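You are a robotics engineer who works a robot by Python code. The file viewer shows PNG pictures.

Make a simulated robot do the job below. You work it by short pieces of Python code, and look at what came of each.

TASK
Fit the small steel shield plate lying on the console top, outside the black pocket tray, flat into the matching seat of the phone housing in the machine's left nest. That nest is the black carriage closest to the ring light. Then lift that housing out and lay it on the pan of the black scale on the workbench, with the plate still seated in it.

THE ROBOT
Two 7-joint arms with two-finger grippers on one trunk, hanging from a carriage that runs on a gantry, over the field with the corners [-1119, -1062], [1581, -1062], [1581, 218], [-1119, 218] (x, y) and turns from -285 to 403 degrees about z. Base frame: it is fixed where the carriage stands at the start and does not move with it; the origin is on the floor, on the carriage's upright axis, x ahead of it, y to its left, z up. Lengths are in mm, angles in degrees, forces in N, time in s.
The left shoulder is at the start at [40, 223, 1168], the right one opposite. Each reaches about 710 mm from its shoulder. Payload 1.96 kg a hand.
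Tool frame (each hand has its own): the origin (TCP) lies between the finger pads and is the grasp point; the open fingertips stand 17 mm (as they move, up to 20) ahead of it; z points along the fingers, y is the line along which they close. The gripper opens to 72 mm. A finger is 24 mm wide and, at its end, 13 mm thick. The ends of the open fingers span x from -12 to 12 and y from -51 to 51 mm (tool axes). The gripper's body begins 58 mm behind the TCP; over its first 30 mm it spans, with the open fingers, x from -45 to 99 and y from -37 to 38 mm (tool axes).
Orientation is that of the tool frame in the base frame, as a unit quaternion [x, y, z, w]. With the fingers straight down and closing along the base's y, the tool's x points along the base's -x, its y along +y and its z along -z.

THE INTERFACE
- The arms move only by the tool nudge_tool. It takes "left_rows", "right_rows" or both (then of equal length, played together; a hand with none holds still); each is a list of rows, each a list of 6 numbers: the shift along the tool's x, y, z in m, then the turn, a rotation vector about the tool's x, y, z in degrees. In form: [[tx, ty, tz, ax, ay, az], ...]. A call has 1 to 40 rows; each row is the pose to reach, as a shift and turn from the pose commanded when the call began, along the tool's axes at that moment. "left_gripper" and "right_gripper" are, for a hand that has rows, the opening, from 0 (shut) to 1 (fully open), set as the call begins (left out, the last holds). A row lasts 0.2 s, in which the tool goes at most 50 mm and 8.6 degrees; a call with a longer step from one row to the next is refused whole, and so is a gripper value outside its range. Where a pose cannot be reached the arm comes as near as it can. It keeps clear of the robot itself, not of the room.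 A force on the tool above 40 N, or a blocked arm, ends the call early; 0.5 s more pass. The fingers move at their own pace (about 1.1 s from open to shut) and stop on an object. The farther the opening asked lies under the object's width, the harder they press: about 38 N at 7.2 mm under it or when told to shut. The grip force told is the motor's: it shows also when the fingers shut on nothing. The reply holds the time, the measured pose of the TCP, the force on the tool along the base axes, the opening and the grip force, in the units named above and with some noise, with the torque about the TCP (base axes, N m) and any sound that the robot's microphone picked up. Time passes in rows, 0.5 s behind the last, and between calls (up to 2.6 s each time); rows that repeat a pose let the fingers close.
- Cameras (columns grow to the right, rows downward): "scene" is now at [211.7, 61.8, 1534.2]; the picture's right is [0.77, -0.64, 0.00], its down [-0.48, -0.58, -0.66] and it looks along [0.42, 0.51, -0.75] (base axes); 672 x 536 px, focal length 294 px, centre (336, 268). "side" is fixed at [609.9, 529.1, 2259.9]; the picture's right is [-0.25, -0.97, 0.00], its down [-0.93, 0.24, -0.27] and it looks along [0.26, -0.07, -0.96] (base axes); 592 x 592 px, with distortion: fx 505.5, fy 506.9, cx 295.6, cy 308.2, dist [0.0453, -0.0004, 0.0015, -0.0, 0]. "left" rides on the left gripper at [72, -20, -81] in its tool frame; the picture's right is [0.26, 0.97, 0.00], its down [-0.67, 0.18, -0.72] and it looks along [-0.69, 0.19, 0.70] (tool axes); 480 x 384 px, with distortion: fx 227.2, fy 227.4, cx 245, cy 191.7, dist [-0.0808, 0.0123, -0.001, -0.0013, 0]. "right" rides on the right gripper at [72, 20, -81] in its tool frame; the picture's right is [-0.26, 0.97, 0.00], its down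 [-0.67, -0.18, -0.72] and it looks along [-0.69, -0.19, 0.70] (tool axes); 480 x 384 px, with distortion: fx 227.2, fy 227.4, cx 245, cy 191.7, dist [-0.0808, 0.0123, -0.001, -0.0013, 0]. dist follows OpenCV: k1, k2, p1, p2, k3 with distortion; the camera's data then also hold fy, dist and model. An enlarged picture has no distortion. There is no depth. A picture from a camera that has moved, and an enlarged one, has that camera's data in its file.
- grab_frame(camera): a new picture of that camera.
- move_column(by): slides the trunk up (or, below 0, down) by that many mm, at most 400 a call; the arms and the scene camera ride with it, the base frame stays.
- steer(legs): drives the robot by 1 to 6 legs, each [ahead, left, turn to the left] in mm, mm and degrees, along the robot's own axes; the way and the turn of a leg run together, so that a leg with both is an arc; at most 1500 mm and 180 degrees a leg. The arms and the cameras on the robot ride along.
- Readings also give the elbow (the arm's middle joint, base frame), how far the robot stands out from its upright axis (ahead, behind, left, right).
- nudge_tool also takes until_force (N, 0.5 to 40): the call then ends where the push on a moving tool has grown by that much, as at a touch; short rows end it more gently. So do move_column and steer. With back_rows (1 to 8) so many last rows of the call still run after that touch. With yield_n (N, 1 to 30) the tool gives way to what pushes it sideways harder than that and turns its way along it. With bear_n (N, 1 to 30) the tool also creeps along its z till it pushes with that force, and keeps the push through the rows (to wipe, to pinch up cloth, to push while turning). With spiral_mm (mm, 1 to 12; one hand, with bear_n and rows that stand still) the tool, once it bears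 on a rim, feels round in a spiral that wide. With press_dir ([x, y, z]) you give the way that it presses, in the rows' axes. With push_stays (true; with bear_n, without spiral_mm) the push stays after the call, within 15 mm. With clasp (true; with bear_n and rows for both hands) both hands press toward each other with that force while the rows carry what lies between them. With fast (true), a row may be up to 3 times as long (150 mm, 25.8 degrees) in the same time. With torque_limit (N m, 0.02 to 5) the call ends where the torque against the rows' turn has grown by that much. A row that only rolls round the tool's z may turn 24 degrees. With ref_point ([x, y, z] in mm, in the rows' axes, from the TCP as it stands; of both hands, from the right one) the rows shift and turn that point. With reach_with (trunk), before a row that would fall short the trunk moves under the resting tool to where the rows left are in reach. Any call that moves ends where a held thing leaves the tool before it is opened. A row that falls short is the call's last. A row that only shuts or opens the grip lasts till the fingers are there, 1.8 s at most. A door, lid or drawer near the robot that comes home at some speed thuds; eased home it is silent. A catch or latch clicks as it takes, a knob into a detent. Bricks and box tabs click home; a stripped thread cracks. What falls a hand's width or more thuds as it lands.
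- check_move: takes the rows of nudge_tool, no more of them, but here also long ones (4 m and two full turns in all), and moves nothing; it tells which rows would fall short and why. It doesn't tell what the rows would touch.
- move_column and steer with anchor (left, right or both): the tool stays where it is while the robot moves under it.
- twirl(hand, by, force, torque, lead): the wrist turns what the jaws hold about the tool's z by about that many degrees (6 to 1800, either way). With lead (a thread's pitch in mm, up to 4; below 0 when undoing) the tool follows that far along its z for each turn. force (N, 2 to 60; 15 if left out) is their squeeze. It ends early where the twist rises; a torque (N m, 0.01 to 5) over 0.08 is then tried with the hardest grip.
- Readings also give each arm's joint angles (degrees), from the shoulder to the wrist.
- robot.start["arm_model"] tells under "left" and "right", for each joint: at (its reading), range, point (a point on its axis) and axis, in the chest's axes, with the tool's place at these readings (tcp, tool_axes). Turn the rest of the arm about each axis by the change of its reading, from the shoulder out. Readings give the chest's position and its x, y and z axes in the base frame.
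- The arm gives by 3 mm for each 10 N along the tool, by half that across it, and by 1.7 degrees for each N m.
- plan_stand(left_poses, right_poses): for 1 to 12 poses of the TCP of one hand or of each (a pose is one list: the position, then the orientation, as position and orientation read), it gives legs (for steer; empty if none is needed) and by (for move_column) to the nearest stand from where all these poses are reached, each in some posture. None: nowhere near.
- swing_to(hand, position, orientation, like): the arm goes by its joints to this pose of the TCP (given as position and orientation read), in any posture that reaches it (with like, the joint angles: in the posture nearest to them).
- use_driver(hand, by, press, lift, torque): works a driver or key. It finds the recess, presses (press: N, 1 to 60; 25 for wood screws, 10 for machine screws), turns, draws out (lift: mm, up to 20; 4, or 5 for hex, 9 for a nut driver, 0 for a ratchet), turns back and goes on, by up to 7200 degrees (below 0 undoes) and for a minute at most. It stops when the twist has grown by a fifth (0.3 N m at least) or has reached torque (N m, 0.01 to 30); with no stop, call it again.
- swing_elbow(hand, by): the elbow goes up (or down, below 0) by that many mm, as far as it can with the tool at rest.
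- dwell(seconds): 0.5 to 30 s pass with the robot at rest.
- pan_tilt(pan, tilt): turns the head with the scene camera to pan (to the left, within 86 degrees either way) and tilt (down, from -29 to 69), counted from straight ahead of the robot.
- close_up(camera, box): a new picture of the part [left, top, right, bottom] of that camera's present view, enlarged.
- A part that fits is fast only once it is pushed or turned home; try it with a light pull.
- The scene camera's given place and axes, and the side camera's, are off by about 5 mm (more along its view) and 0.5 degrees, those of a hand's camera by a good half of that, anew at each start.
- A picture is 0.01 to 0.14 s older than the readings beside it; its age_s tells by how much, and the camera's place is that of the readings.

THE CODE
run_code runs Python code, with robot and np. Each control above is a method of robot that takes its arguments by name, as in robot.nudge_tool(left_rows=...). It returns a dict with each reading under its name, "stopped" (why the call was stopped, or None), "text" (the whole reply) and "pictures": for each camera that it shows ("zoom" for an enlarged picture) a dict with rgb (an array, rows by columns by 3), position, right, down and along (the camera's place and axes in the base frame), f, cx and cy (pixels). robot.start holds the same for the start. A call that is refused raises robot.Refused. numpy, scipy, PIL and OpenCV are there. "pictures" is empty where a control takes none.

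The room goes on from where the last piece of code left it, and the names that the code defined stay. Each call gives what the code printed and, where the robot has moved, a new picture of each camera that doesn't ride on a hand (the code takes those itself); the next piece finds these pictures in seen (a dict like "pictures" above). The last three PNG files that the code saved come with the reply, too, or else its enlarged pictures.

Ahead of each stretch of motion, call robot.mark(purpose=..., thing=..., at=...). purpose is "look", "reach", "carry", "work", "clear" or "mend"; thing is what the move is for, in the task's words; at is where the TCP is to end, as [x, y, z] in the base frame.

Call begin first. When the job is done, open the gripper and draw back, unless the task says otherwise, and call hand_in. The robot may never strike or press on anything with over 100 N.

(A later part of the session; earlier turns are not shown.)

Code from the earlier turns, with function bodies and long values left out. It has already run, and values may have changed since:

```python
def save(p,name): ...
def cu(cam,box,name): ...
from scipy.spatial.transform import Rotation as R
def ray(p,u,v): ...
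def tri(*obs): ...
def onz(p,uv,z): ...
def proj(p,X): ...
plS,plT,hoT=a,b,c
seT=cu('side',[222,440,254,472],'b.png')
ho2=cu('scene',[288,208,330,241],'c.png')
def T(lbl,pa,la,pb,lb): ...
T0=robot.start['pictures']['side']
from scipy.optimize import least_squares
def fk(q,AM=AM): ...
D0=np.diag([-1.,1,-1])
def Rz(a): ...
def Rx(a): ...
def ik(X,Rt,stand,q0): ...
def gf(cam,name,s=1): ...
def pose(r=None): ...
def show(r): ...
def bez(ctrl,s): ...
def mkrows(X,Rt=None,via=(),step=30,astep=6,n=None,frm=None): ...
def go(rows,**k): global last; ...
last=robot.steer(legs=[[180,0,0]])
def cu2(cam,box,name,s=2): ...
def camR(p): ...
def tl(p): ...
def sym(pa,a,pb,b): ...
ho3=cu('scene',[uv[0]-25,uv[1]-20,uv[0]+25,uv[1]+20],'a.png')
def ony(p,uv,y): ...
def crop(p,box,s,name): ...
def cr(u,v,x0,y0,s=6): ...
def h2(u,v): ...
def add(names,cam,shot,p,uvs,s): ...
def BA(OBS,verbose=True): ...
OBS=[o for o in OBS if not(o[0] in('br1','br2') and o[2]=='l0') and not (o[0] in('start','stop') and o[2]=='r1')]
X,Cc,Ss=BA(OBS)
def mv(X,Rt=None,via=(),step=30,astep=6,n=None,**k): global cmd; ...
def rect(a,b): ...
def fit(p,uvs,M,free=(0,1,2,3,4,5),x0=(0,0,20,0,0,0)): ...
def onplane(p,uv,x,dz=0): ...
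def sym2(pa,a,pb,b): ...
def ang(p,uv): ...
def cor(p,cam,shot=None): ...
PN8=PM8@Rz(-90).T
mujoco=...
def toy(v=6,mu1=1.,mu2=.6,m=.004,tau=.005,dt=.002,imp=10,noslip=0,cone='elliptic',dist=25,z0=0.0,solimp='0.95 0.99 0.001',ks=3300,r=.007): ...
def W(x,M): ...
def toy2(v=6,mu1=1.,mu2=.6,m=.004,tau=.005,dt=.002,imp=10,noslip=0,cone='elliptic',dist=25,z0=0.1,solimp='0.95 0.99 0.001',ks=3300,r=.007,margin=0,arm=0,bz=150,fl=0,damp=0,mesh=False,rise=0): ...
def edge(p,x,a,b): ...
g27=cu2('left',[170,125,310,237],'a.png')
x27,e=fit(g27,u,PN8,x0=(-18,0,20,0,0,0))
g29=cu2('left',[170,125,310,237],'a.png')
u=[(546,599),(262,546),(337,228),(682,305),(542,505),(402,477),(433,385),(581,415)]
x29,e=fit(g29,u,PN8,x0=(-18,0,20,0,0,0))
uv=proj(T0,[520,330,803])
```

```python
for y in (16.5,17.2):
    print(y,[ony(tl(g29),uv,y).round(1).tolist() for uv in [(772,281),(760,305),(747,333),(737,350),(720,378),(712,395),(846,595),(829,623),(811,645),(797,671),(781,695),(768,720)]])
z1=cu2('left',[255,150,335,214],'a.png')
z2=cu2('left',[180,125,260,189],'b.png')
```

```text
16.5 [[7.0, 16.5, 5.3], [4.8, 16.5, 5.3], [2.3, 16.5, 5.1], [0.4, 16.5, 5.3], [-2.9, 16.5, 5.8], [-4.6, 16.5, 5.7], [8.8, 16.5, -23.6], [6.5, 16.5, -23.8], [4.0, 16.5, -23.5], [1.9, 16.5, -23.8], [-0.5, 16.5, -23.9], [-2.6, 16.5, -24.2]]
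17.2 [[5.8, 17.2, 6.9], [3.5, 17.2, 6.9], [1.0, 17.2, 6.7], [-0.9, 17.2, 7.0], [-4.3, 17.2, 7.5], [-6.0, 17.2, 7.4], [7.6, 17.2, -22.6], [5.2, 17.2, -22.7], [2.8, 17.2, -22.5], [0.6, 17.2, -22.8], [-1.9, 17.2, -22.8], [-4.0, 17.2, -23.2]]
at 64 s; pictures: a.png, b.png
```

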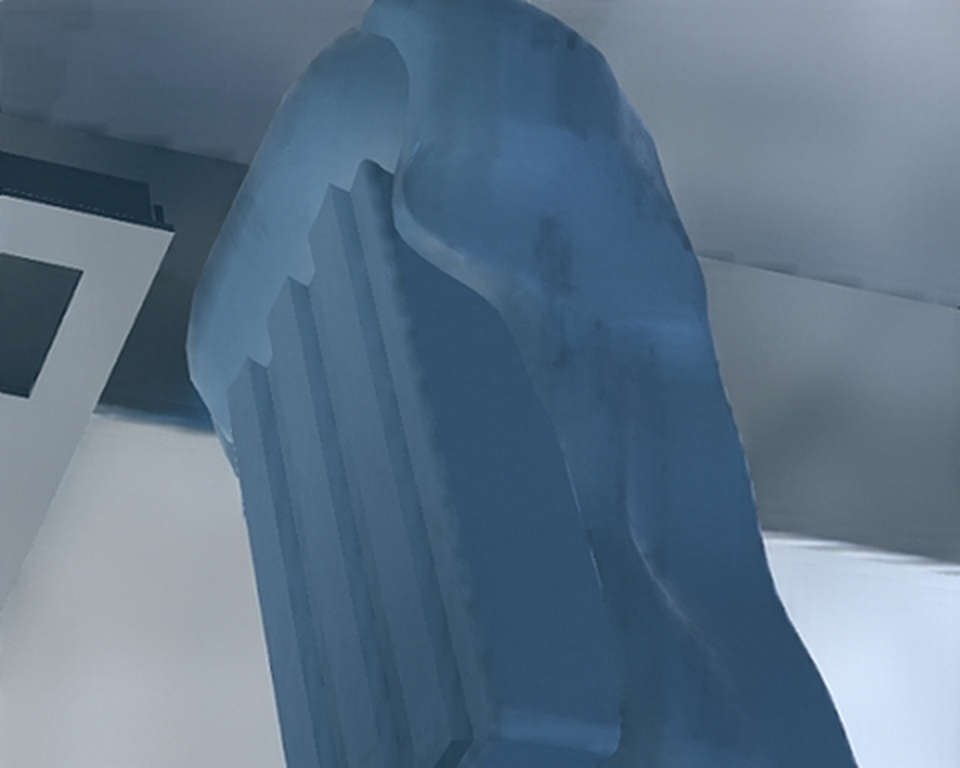

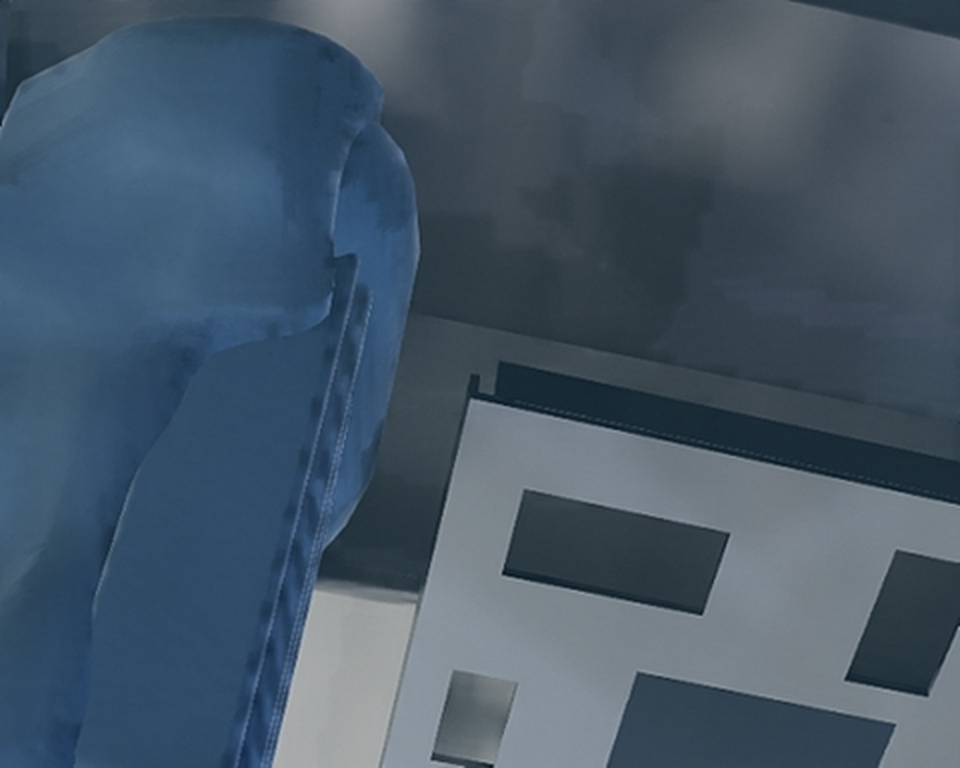

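```python
r=go([[x/1000,0,z/1000,0,0,0] for x,z in ((.6,.5),(.8,1.5),(.8,2.5),(.8,3.5),(.8,4.5))],until_force=5)
g30=cu2('left',[170,125,310,237],'a.png')
```

```text
t 65.0 stop None pos [521.4 316.4 806.4] rot vs yaw90 [ -0.    -0.18 -91.15] F [-0.6, -0.6, -0.5] T [0.01, 0.01, 0.01] gap 32.2 gf 0.1 q [109.1, -2.4, -26.3, 105.0, -25.8, -5.6, -5.4] elb [475.1, 225.1, 1229.2] chest [180.3, -0.8, 1168.9]
at 65 s; pictures: scene, side, a.png
```

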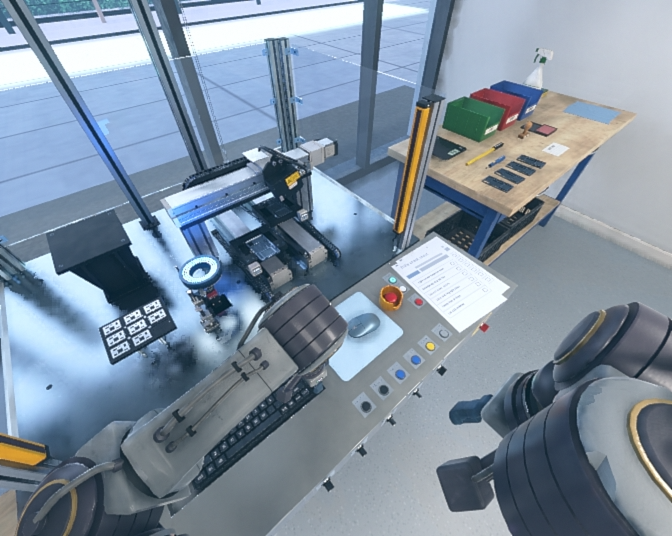

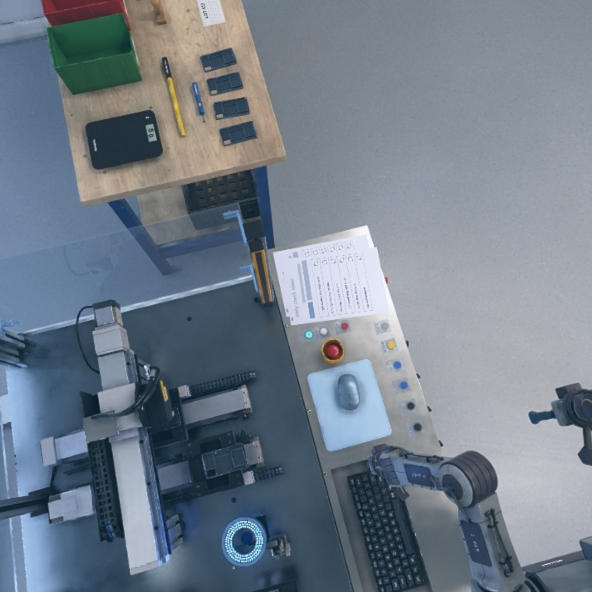

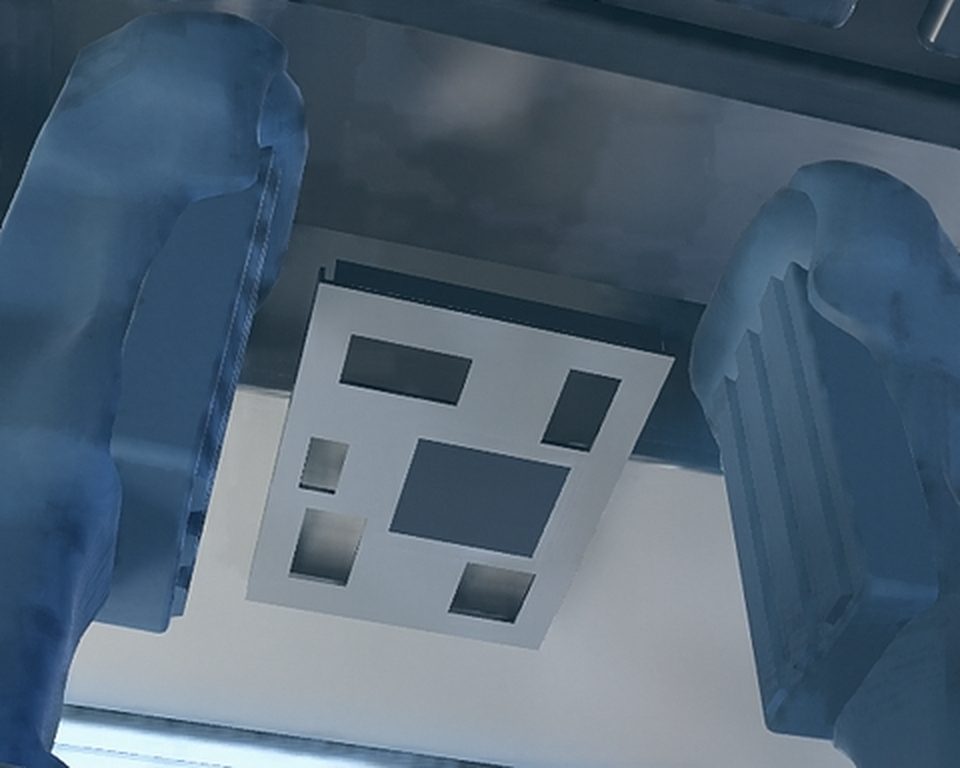

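```python
u=[(537,650),(245,598),(320,281),(674,358),(533,557),(387,530),(419,438),(571,468)]
x30,e=fit(g30,u,PN8,x0=(-18,0,10,0,0,0));print(x30,e);edge(g30,x30,(240,386),(720,473))
```

```text
[-19.97  -0.32   6.01  -0.65  -0.14   0.16] 0.81
edge dist 4.18 ang 1.66 [[-16.24 -17.18   9.21]
 [-15.23  21.46   8.77]]
at 65 s; pictures: none, as the robot has not moved
```

```python
r=go([[-0.0008,-0.0006,0,0,0,0]])
r=go([[0,0,0,0,0,0]]*2,left_gripper=18/72)
g31=cu2('left',[170,125,310,237],'a.png')
```

```text
t 65.5 stop None pos [520.7 314.9 808. ] rot vs yaw90 [  0.09  -0.27 -91.15] F [0.7, 0.3, 1.0] T [-0.01, 0.03, 0.01] gap 32.2 gf 0.0 q [109.3, -2.5, -26.2, 105.0, -25.8, -5.8, -5.3] elb [471.5, 223.9, 1230.3] chest [180.3, -0.8, 1168.9]
t 66.6 stop None pos [520.8 314.8 808. ] rot vs yaw90 [  0.09  -0.27 -91.15] F [-0.7, 0.4, -0.9] T [-0.03, 0.04, -0.03] gap 22.1 gf 18.0 q [109.3, -2.5, -26.2, 105.0, -25.7, -5.8, -5.3] elb [471.5, 223.9, 1230.3] chest [180.3, -0.8, 1168.9]
at 67 s; pictures: scene, side, a.png
```

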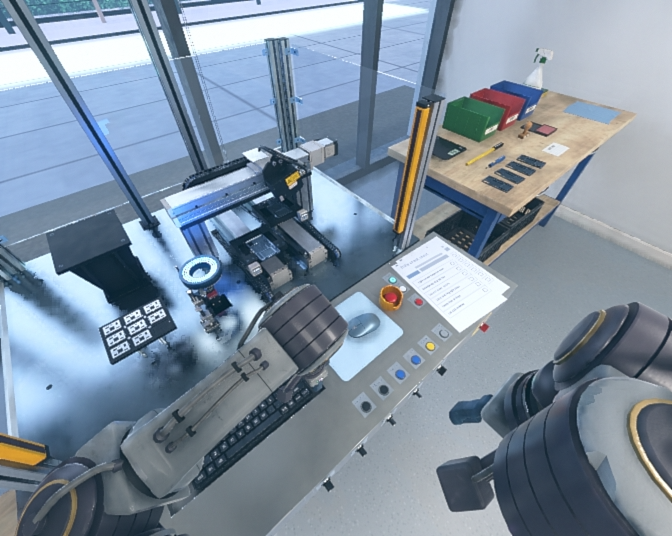

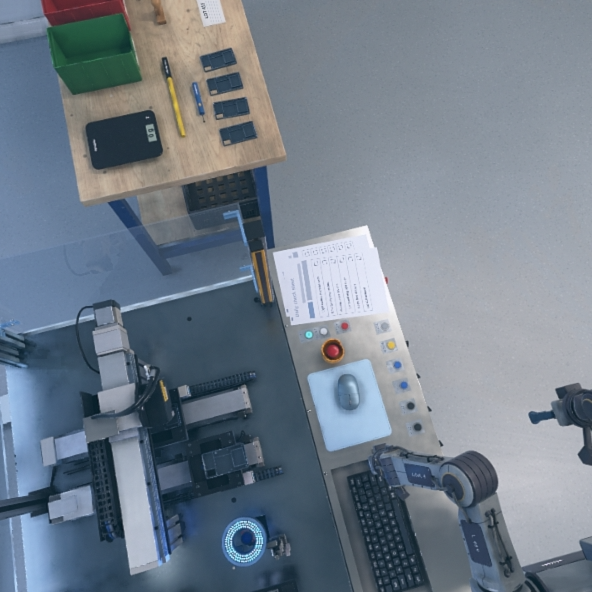

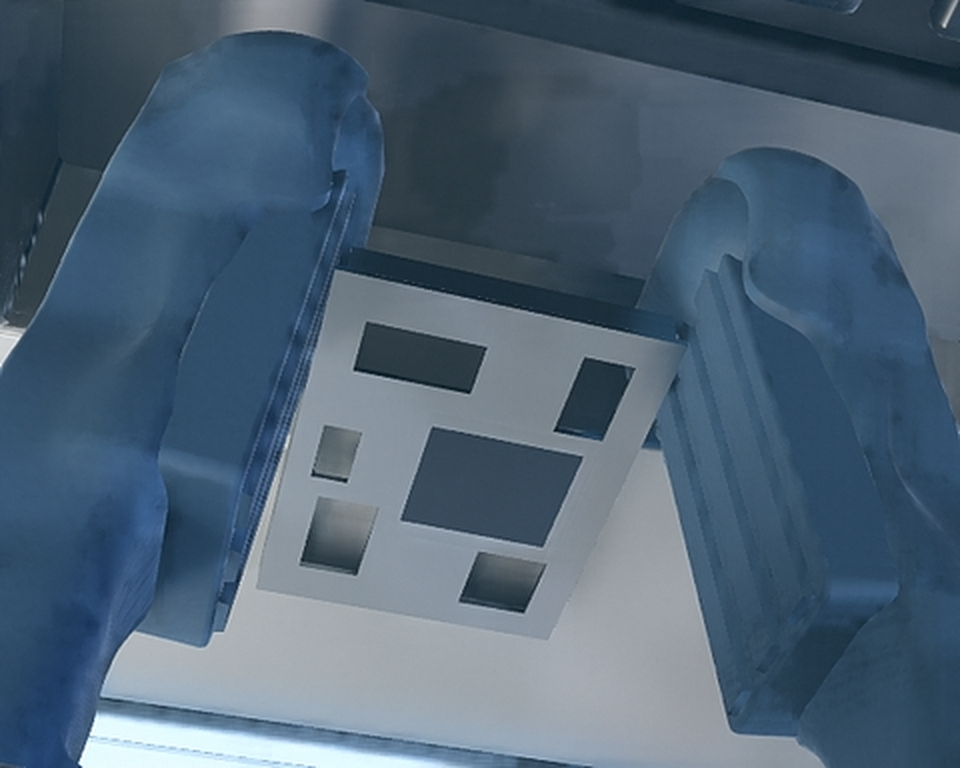

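```python
u31=[(549,639),(256,587),(333,268),(687,345),(543,548),(400,519),(432,427),(583,458)]
x31,e=fit(g31,u31,PN8,x0=(-18,0,10,0,0,0));print(x31,e)
robot.mark(purpose='carry',thing='steel shield plate',at=[615,677,925])
r=go([[0.0003,0,z/1000,0,0,0] for z in (-1.5,-4.5,-7)])
g32=cu2('left',[170,125,310,237],'a.png')
```

```text
[-19.1    0.43   6.61  -0.84  -0.04   0.05] 0.9
t 67.6 stop None pos [521.6 314.5 815.4] rot vs yaw90 [  0.09  -0.27 -91.15] F [-0.8, -0.1, 0.0] T [-0.02, -0.02, -0.02] gap 22.1 gf 17.6 q [110.6, -2.8, -26.5, 105.9, -26.0, -6.2, -5.5] elb [472.8, 222.6, 1234.4] chest [180.3, -0.8, 1168.9]
at 68 s; pictures: scene, side, a.png
```

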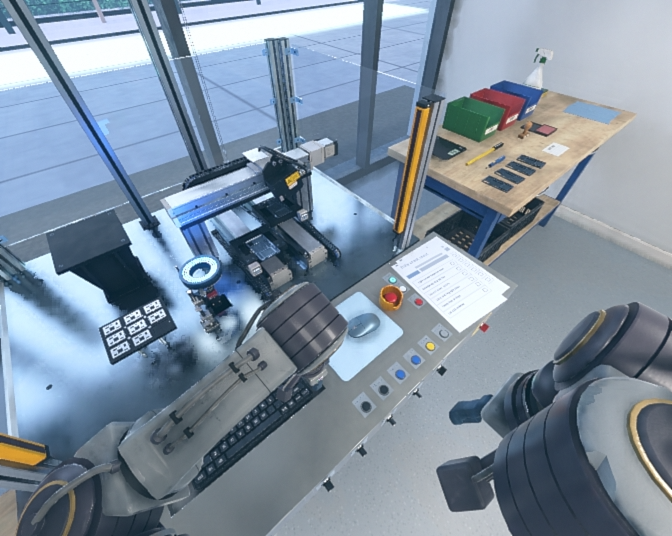

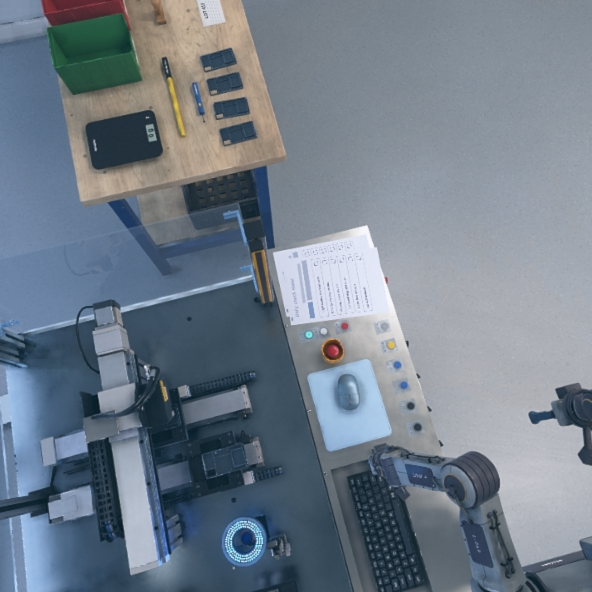

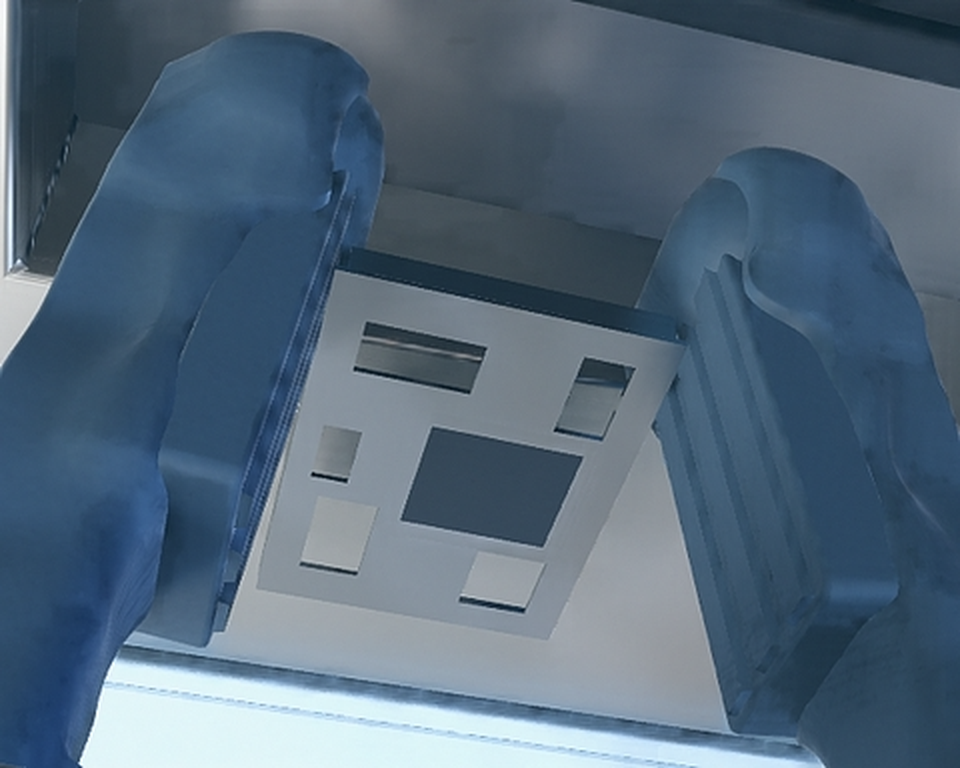

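```python
def Ry(a): return R.from_euler('y',a,degrees=True).as_matrix()
def drop(th,g,h,dy=0,mu=.5,m=.004,si='0.99 0.999 0.001'):
    Rm=Ry(th);toe=np.array([19.25-g,dy,h]);c=(toe-Rm@np.array([18,0,-1.5]))/1000
    q=R.from_matrix(Rm).as_quat()
    walls=''.join(f'<geom type="box" size="{a}" pos="{b}"/>' for a,b in (('.001 .016 .0015','.02025 0 .0015'),('.001 .016 .0015','-.02025 0 .0015'),('.021 .001 .0015','0 .01525 .0015'),('.021 .001 .0015','0 -.01525 .0015')))
    xml=f'''<mujoco><option timestep="0.001" cone="elliptic" impratio="10" gravity="0 0.84 -9.77"/><default><geom solref="0.004 1" solimp="{si}" friction="{mu}"/></default><worldbody><geom type="box" size=".1 .1 .01" pos="0 0 -.01"/>{walls}
    <body pos="{c[0]} {c[1]} {c[2]}" quat="{q[3]} {q[0]} {q[1]} {q[2]}"><freejoint/><geom type="box" size=".018 .013 .0015" mass="{m}"/></body></worldbody></mujoco>'''
    M=mujoco.MjModel.from_xml_string(xml);d=mujoco.MjData(M)
    for i in range(500): mujoco.mj_step(M,d)
    return 'ok' if d.qpos[2]<.0018 else f'{d.qpos[0]*1000:.1f}'
for mu in (.3,.5,1):
    for h in (0,1,2): print(mu,h,[(g,drop(29,g,h,mu=mu)) for g in (.6,1.2,1.7,2.2,2.7,3.2,3.7) if g>=(3-h)*.55])
Rse=Rx(-4.9)@Ry(29)@D0
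tg=[([620,677,931],Rse),([630,667,915],Rx(-4.9)@Rz(90)@D0),([630,667,1000],Rz(90)@D0),([630,420,1000],Rz(90)@D0)]
for st in [(330,100,0,1168),(380,60,0,1168),(380,100,0,1168),(420,60,0,1168),(450,30,0,1168),(480,0,0,1168)]:
    q=np.array(last['left_joint angles']);print(st)
    for Xt,Rt in tg:
        q,e,pts=ik(Xt,Rt,st,q);print('   ',q.round(0),round(e,1),'elbow',pts[3].round(0))
```

```text
0.3 0 [(1.7, 'ok'), (2.2, 'ok'), (2.7, 'ok'), (3.2, 'ok'), (3.7, 'ok')]
0.3 1 [(1.2, 'ok'), (1.7, 'ok'), (2.2, 'ok'), (2.7, 'ok'), (3.2, 'ok'), (3.7, 'ok')]
0.3 2 [(0.6, 'ok'), (1.2, 'ok'), (1.7, 'ok'), (2.2, 'ok'), (2.7, 'ok'), (3.2, 'ok'), (3.7, 'ok')]
0.5 0 [(1.7, 'ok'), (2.2, 'ok'), (2.7, 'ok'), (3.2, 'ok'), (3.7, 'ok')]
0.5 1 [(1.2, 'ok'), (1.7, 'ok'), (2.2, 'ok'), (2.7, 'ok'), (3.2, 'ok'), (3.7, '-1.6')]
0.5 2 [(0.6, 'ok'), (1.2, 'ok'), (1.7, 'ok'), (2.2, 'ok'), (2.7, 'ok'), (3.2, 'ok'), (3.7, '-1.6')]
1 0 [(1.7, 'ok'), (2.2, 'ok'), (2.7, 'ok'), (3.2, '-1.9'), (3.7, '-2.4')]
1 1 [(1.2, 'ok'), (1.7, 'ok'), (2.2, 'ok'), (2.7, 'ok'), (3.2, '-1.9'), (3.7, '-2.4')]
1 2 [(0.6, 'ok'), (1.2, 'ok'), (1.7, 'ok'), (2.2, 'ok'), (2.7, 'ok'), (3.2, '-2.0'), (3.7, '-2.5')]
(330, 100, 0, 1168)
    [109.  38. -36.  51. -19. -78. -35.] 0.0 elbow [ 561.  497. 1210.]
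    [126.  39. -46.  75. -31. -43.  56.] 0.0 elbow [ 535.  503. 1262.]
    [133.  27. -61.  81. -43. -45.  63.] 0.0 elbow [ 540.  464. 1309.]
    [156.  -0. -26. 130. -12. -28.  72.] 0.0 elbow [ 498.  333. 1396.]
(380, 60, 0, 1168)
    [110.  44. -42.  50. -21. -75. -40.] 0.0 elbow [ 591.  478. 1207.]
    [127.  46. -53.  71. -36. -44.  51.] 0.0 elbow [ 561.  487. 1253.]
    [135.  35. -68.  77. -46. -45.  57.] 0.0 elbow [ 568.  452. 1302.]
    [150.  -7. -48. 136. -29. -25.  61.] 0.0 elbow [ 565.  271. 1386.]
(380, 100, 0, 1168)
    [113.  35. -50.  65. -32. -66. -31.] 0.0 elbow [ 612.  489. 1232.]
    [127.  37. -57.  84. -39. -36.  53.] 0.0 elbow [ 584.  499. 1271.]
    [134.  25. -70.  90. -47. -39.  56.] 0.0 elbow [ 587.  458. 1318.]
    [159.  -6. -34. 141. -18. -24.  67.] 0.0 elbow [ 534.  311. 1403.]
(420, 60, 0, 1168)
    [113.  42. -53.  60. -31. -67. -37.] 0.0 elbow [ 630.  475. 1222.]
    [128.  46. -62.  77. -41. -40.  48.] 0.0 elbow [ 597.  487. 1259.]
    [136.  34. -75.  84. -48. -41.  51.] 0.0 elbow [ 604.  451. 1309.]
    [149. -10. -57. 144. -33. -22.  53.] 0.0 elbow [ 606.  261. 1385.]
(450, 30, 0, 1168)
    [112.  49. -54.  54. -29. -69. -42.] 0.0 elbow [ 638.  464. 1211.]
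    [130.  53. -65.  69. -43. -43.  46.] 0.0 elbow [ 601.  477. 1246.]
    [139.  41. -79.  77. -50. -44.  49.] 0.0 elbow [ 611.  445. 1299.]
    [139.  -7. -74. 144. -45. -22.  42.] 0.0 elbow [ 667.  245. 1361.]
(480, 0, 0, 1168)
    [111.  57. -51.  46. -22. -72. -51.] 0.0 elbow [ 643.  452. 1197.]
    [133.  62. -67.  58. -44. -49.  45.] 0.0 elbow [ 601.  465. 1228.]
    [143.  49. -83.  67. -51. -48.  48.] 0.0 elbow [ 613.  438. 1284.]
    [134.   0. -84. 142. -50. -22.  32.] 0.0 elbow [ 708.  251. 1348.]
at 68 s; pictures: none, as the robot has not moved
```

```python
p0,R0=pose();cmd=(p0,R0)
r=mv([490,420,960],D0,via=[p0+[0,0,90]],step=30)
if not r['stopped']:
    last=robot.steer(legs=[[160,100,0]]);show(last);print(last['robot x, y, heading'])
g33=cu2('left',[170,125,310,237],'a.png')
```

```text
t 70.0 stop None pos [490.7 418.7 960. ] rot vs yaw90 [ -0.09   0.09 -90.11] F [-1.4, 0.1, -0.6] T [-0.02, -0.03, 0.04] gap 22.1 gf 17.5 q [134.7, 4.5, -48.0, 113.2, -33.3, -26.4, -24.0] elb [414.6, 265.4, 1335.4] chest [180.3, -0.8, 1168.9]
t 71.8 stop None pos [651.4 519.6 960. ] rot vs yaw90 [ -0.09   0.09 -90.11] F [-0.4, 0.3, -0.3] T [0.0, 0.02, -0.02] gap 22.1 gf 17.3 q [134.7, 4.5, -48.1, 113.2, -33.3, -26.3, -24.1] elb [578.3, 367.1, 1338.4] chest [340.2, 101.2, 1168.1]
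[338.3, 100.6, 0.0]
at 72 s; pictures: scene, side, a.png
```

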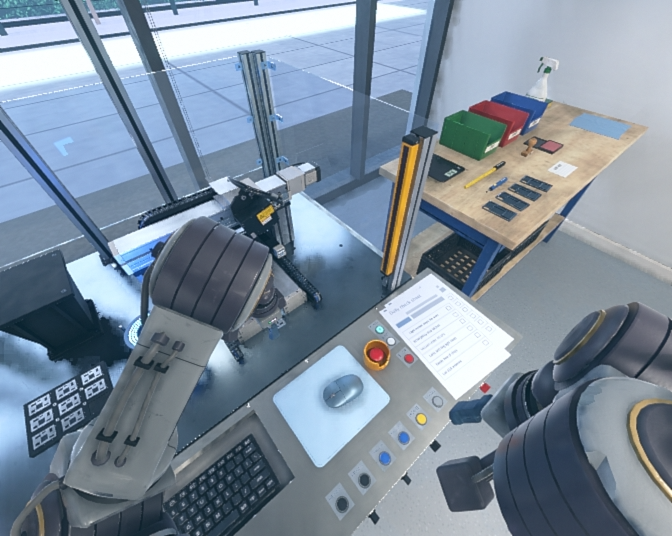

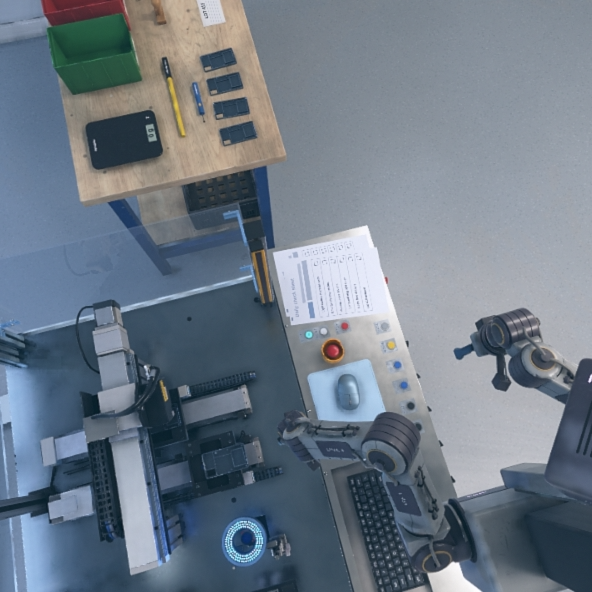

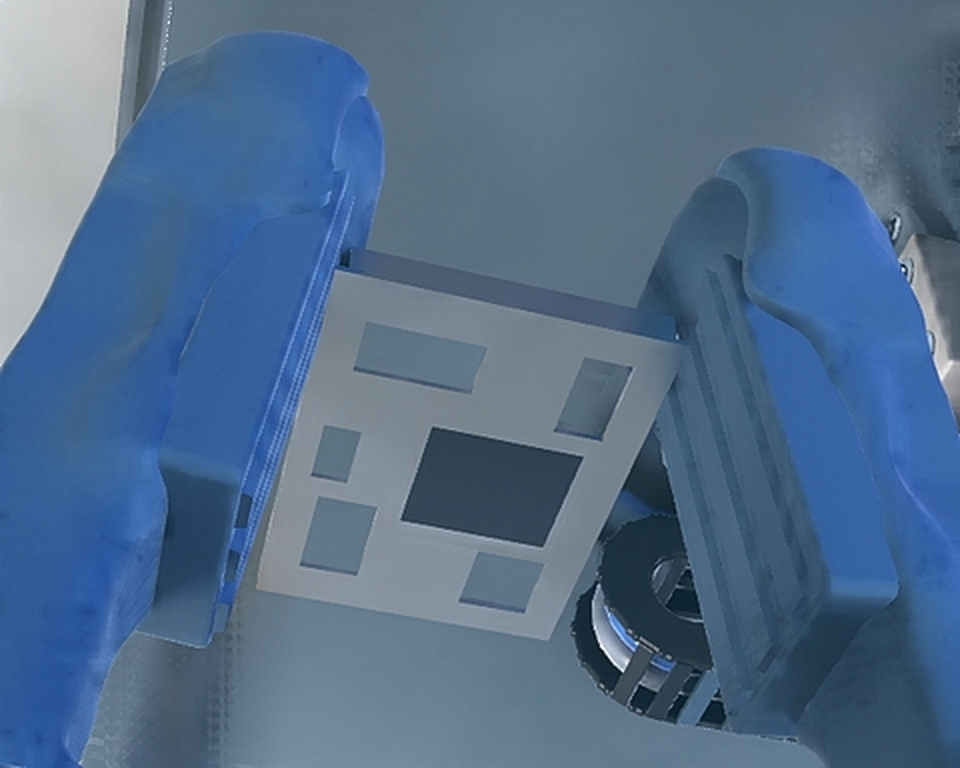

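```python
seatC=np.array([628.5,675.5,906]);Rh=Rx(-4.9)
tgt=seatC+Rh@np.array([17.5,0,-2+18])-Rse@np.array([-34.4,0,8.4]);print(tgt)
cmd=(np.array([650.3,520.8,959.8]),D0)
rows=mkrows(tgt,Rse,via=[tgt+[0,-10,25]],step=28,frm=cmd)
print(robot.check_move(left_rows=rows)['text'])
r=go(rows)
k1=cu2('left',[150,100,350,260],'a.png')
```

```text
[619.99 678.92 945.88]
every row is in reach
t 74.1 stop None pos [621.1 678.1 947.1] rot vs yaw90 [-26.87  19.04 -89.08] F [-0.7, 0.9, 0.2] T [0.0, -0.01, -0.01] gap 22.1 gf 17.2 q [112.0, 37.5, -42.4, 53.4, -30.0, -76.8, -27.5] elb [571.4, 494.7, 1222.5] chest [340.5, 101.4, 1168.1]
at 74 s; pictures: scene, side, a.png
```

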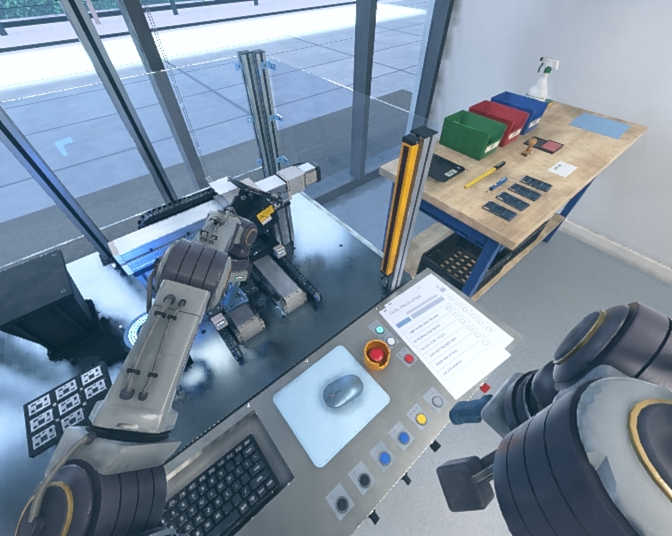

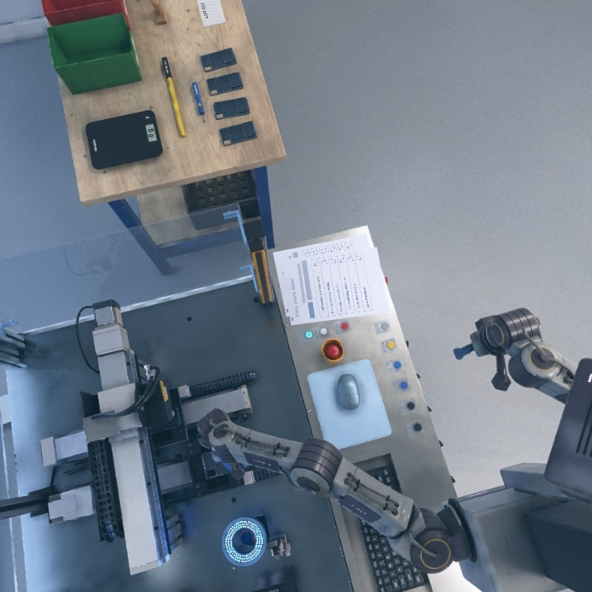

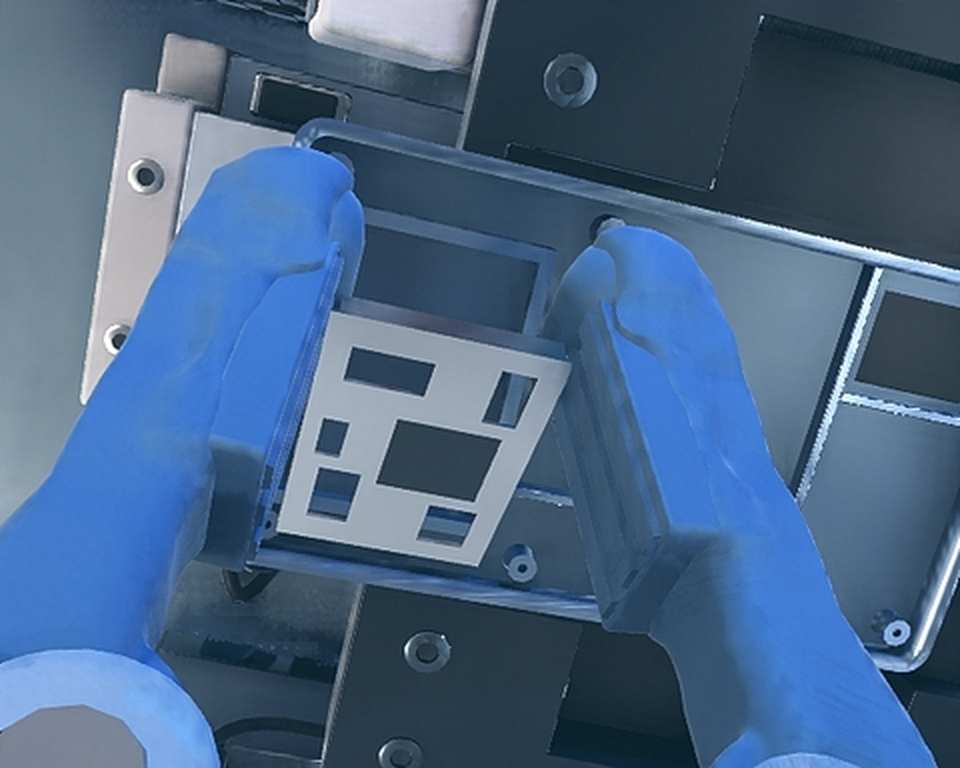

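```python
# model of housing and nest in the seat's frame
add(['b4'],'S','s0',ho2,[(296,94)],2);add(['b4'],'T','t',hoT,[(142,267)],1);add(['b4'],'S','s1',ho3,[(304,103)],2)
add(['b5'],'S','s0',ho2,[(376,150)],2);add(['b5'],'T','t',hoT,[(225,244)],1);add(['b5'],'S','s1',ho3,[(366,161)],2)
for n in ('b4','b5'): X[n]=tri(*[(cor(o[3],o[1],o[2]),o[4]) for o in OBS if o[0]==n])[0]
O=np.array([X[f'o{i}'] for i in range(4)]);c0=O.mean(0)
Bs=np.array([X[f'b{i}'] for i in range(6)]);nn=np.linalg.svd(Bs-Bs.mean(0))[2][2];nn*=np.sign(nn[2])
ey=X['b4']-X['b1'];ey-=nn*(ey@nn);ey/=np.linalg.norm(ey);RH=np.c_[np.cross(ey,nn),ey,nn];print(R.from_matrix(RH).as_rotvec(degrees=True))
HM={n:RH.T@(X[n]-c0)*1.003 for n in X if n[0] in 'bon' and n[1]!='r'}
print({k:v.round(2).tolist() for k,v in HM.items()})
def onH(p,uv,z=0):
    o,d=ray(p,*uv);o=RH.T@(o-c0);d=RH.T@d;return (o+d*(z-o[2])/d[2])*1.003
print(np.array([onH(cor(seT,'T','t'),uv) for uv in [(191,217),(358,171),(408,405),(243,451)]]))
k2=cu2('left',[200,130,300,210],'a.png');k3=cu2('left',[195,175,295,255],'b.png')
uv=proj(seen['scene'],[630,675,912]);s1=cu('scene',[uv[0]-25,uv[1]-20,uv[0]+25,uv[1]+20],'c.png')
```

```text
[-4.7   0.2  -0.12]
{'b0': [25.02, 23.57, -1.28], 'b1': [24.97, -14.4, -1.22], 'b2': [-25.05, -14.6, -1.08], 'b3': [-25.06, 23.44, -1.27], 'n0': [62.04, 14.0, -5.29], 'n1': [42.91, 13.66, -5.05], 'n2': [-43.03, 13.51, -5.15], 'n3': [-62.21, 13.28, -5.14], 'o0': [21.2, 16.4, -0.31], 'o1': [20.98, -16.27, -0.09], 'o2': [-21.08, -16.31, 0.26], 'o3': [-21.09, 16.18, 0.13], 'b4': [24.97, 85.72, -1.25], 'b5': [24.93, 55.59, -0.96]}
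[[ 19.12  14.43   0.  ]
 [ 19.18 -14.52   0.  ]
 [-19.31 -14.07   0.  ]
 [-19.47  14.33   0.  ]]
at 74 s; pictures: a.png, b.png, c.png
```

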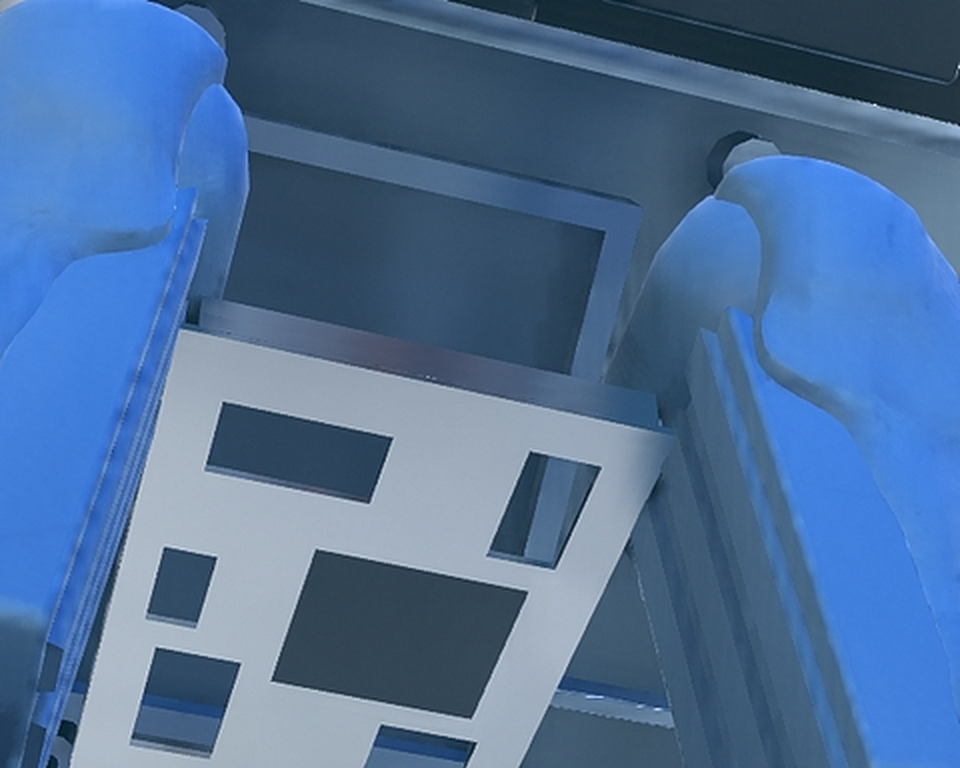

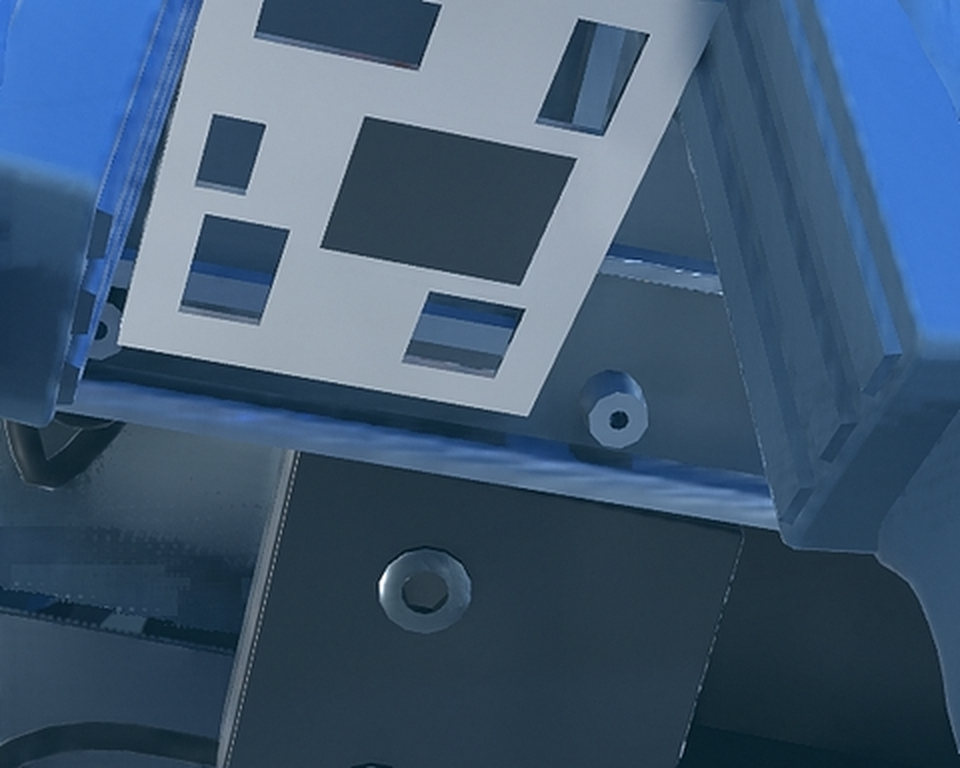

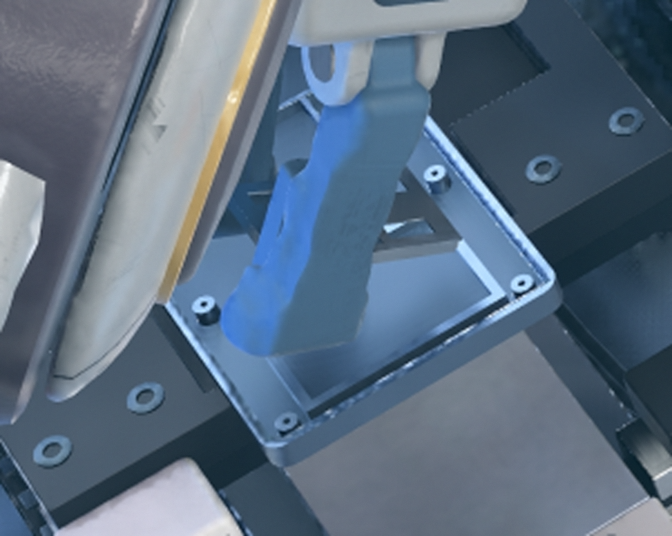

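```python
HM['i3']=np.array([-19.25,14.3,0]);HM['o3']=np.array([-21.15,16.25,0])
def fitH(obs,x0=None):
    x0=np.r_[-20,0,40,R.from_matrix((Ry(29)@D0).T).as_rotvec(degrees=True)] if x0 is None else x0
    f=lambda x: np.concatenate([(proj(tl(p),W(x,HM[n][None])[0])-uv)*1000/p['f'] for n,p,uv in obs])
    s=least_squares(f,x0);print('res',s.fun.round(1));return s.x
def rel(xH,xP):
    RHt=R.from_rotvec(xH[3:],degrees=True).as_matrix();RP=R.from_rotvec(xP[3:],degrees=True).as_matrix()
    toH=lambda P:(P-xH[:3])@RHt
    print('toe bottom corners',toH(W(xP,np.array([[-18,-13,3],[-18,13,3]]))),'heel',toH(W(xP,np.array([[18,-13,3],[18,13,3]]))))
    print('finger low',toH(np.array([[-4.7,-17.5,11.2],[-4.7,18.5,11.2]]))-[0,0,10])
    print('rot err',R.from_matrix(RHt.T@RP@(Ry(29)@D0).T).as_rotvec(degrees=True))
    return RHt,toH(W(xP,np.array([[-18,0,3]])))[0]
xP,e=fit(k3,[(528,417),(118,343),(519,286),(320,246),(365,116),(578,159)],PN8[[0,1,4,5,6,7]],x0=(-18,0,10,0,0,0));print(xP,e)
print(fit(k1,[(477,567),(276,529),(329,310),(573,363),(474,503),(375,483),(397,419),(503,441)],PN8,x0=(-18,0,10,0,0,0)))
xH=fitH([('b0',k3,(619,420)),('b1',k3,(99,330)),('n1',k3,(425,589)),('n0',k1,(400,757)),('n2',k1,(570,80)),('b4',k1,(896,632)),('i3',k2,(604,232)),('o3',k2,(644,207))])
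RHt,toe=rel(xH,xP)
def pnp_scene(p,obs):
    def cam(x):
        q=dict(p);C=R.from_rotvec(x[3:],degrees=True).as_matrix()@RH.T@camR(p);q['position']=RH.T@(p['position']-c0)+x[:3];q['right'],q['down'],q['along']=C.T;return q
    s=least_squares(lambda x:np.r_[np.concatenate([proj(cam(x),HM[n])-uv for n,uv in obs]),x[:3]/5,x[3:]/.5],np.zeros(6));print('res',s.fun[:-6].round(1));return cam(s.x)
sc=pnp_scene(s1,[('b0',(435,174)),('b1',(522,283)),('b2',(287,420)),('b3',(203,304)),('n0',(625,120)),('n1',(543,168)),('n2',(145,397)),('n3',(52,451))])
print([proj(sc,(W(xP,np.array([v]))[0]-xH[:3])@RHt) for v in ([-18,-13,0],[-18,-13,3])])
```

```text
[-19.06   0.49   6.56  -0.68  -0.13   0.36] 0.79
(array([-19.03,   0.36,   6.56,  -1.07,  -0.06,   0.12]), 0.83)
res [-0.9 -0.3 -1.2 -0.3 -0.1  0.5  2.4  0.2  1.7  0.1 -0.5  0.1  0.4 -0.8
 -1.7  0.6]
toe bottom corners [[ 16.72 -13.5   14.41]
 [ 16.99  12.5   14.45]] heel [[-14.83 -13.19  31.76]
 [-14.56  12.81  31.79]]
finger low [[-12.27 -18.35  18.73]
 [-12.3   17.65  18.51]]
rot err [ 0.08 -0.2  -0.6 ]
res [ 0.1 -0.4 -0.1 -0.4 -0.4  0.5  0.8  1.   0.6 -0.  -0.6 -0.   0.1 -0.6
 -0.4 -0.1]
[array([462.38, 238.54]), array([459.37, 251.12])]
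at 74 s; pictures: none, as the robot has not moved
```

```python
def toe_rows(RHt,dH,rotH=(0,0,0),fr=(.2,.55,.85,1)):
    t0=W(xP,np.array([[-18,0,3]]))[0]+[2.7,-.5,-1.2];rows=[]
    for f in fr:
        rv=RHt@np.array(rotH,float)*f;sh=RHt@np.array(dH,float)*f+t0-R.from_rotvec(rv,degrees=True).apply(t0)
        rows.append([float(v) for v in np.r_[sh/1000,rv]])
    return rows
robot.mark(purpose='carry',thing='steel shield plate',at=[621,677,930])
r=go(toe_rows(RHt,np.array([17.3,0,1.6])-toe,(0,0,.5),fr=(.15,.45,.75,.93,1)))
k1=cu2('left',[150,100,350,260],'a.png');k3=cu2('left',[195,175,295,255],'b.png')
uv=proj(seen['scene'],[630,675,912]);s1=cu('scene',[uv[0]-25,uv[1]-20,uv[0]+25,uv[1]+20],'c.png')
```

```text
t 75.4 stop None pos [622.6 678.3 933.1] rot vs yaw90 [-26.75  18.93 -88.63] F [-0.3, -0.9, -0.1] T [0.01, 0.0, 0.01] gap 22.1 gf 17.8 q [109.8, 38.4, -40.5, 52.1, -29.2, -76.4, -27.1] elb [568.0, 499.4, 1216.6] chest [340.5, 101.4, 1168.1]
at 75 s; pictures: scene, side, a.png, b.png, c.png
```

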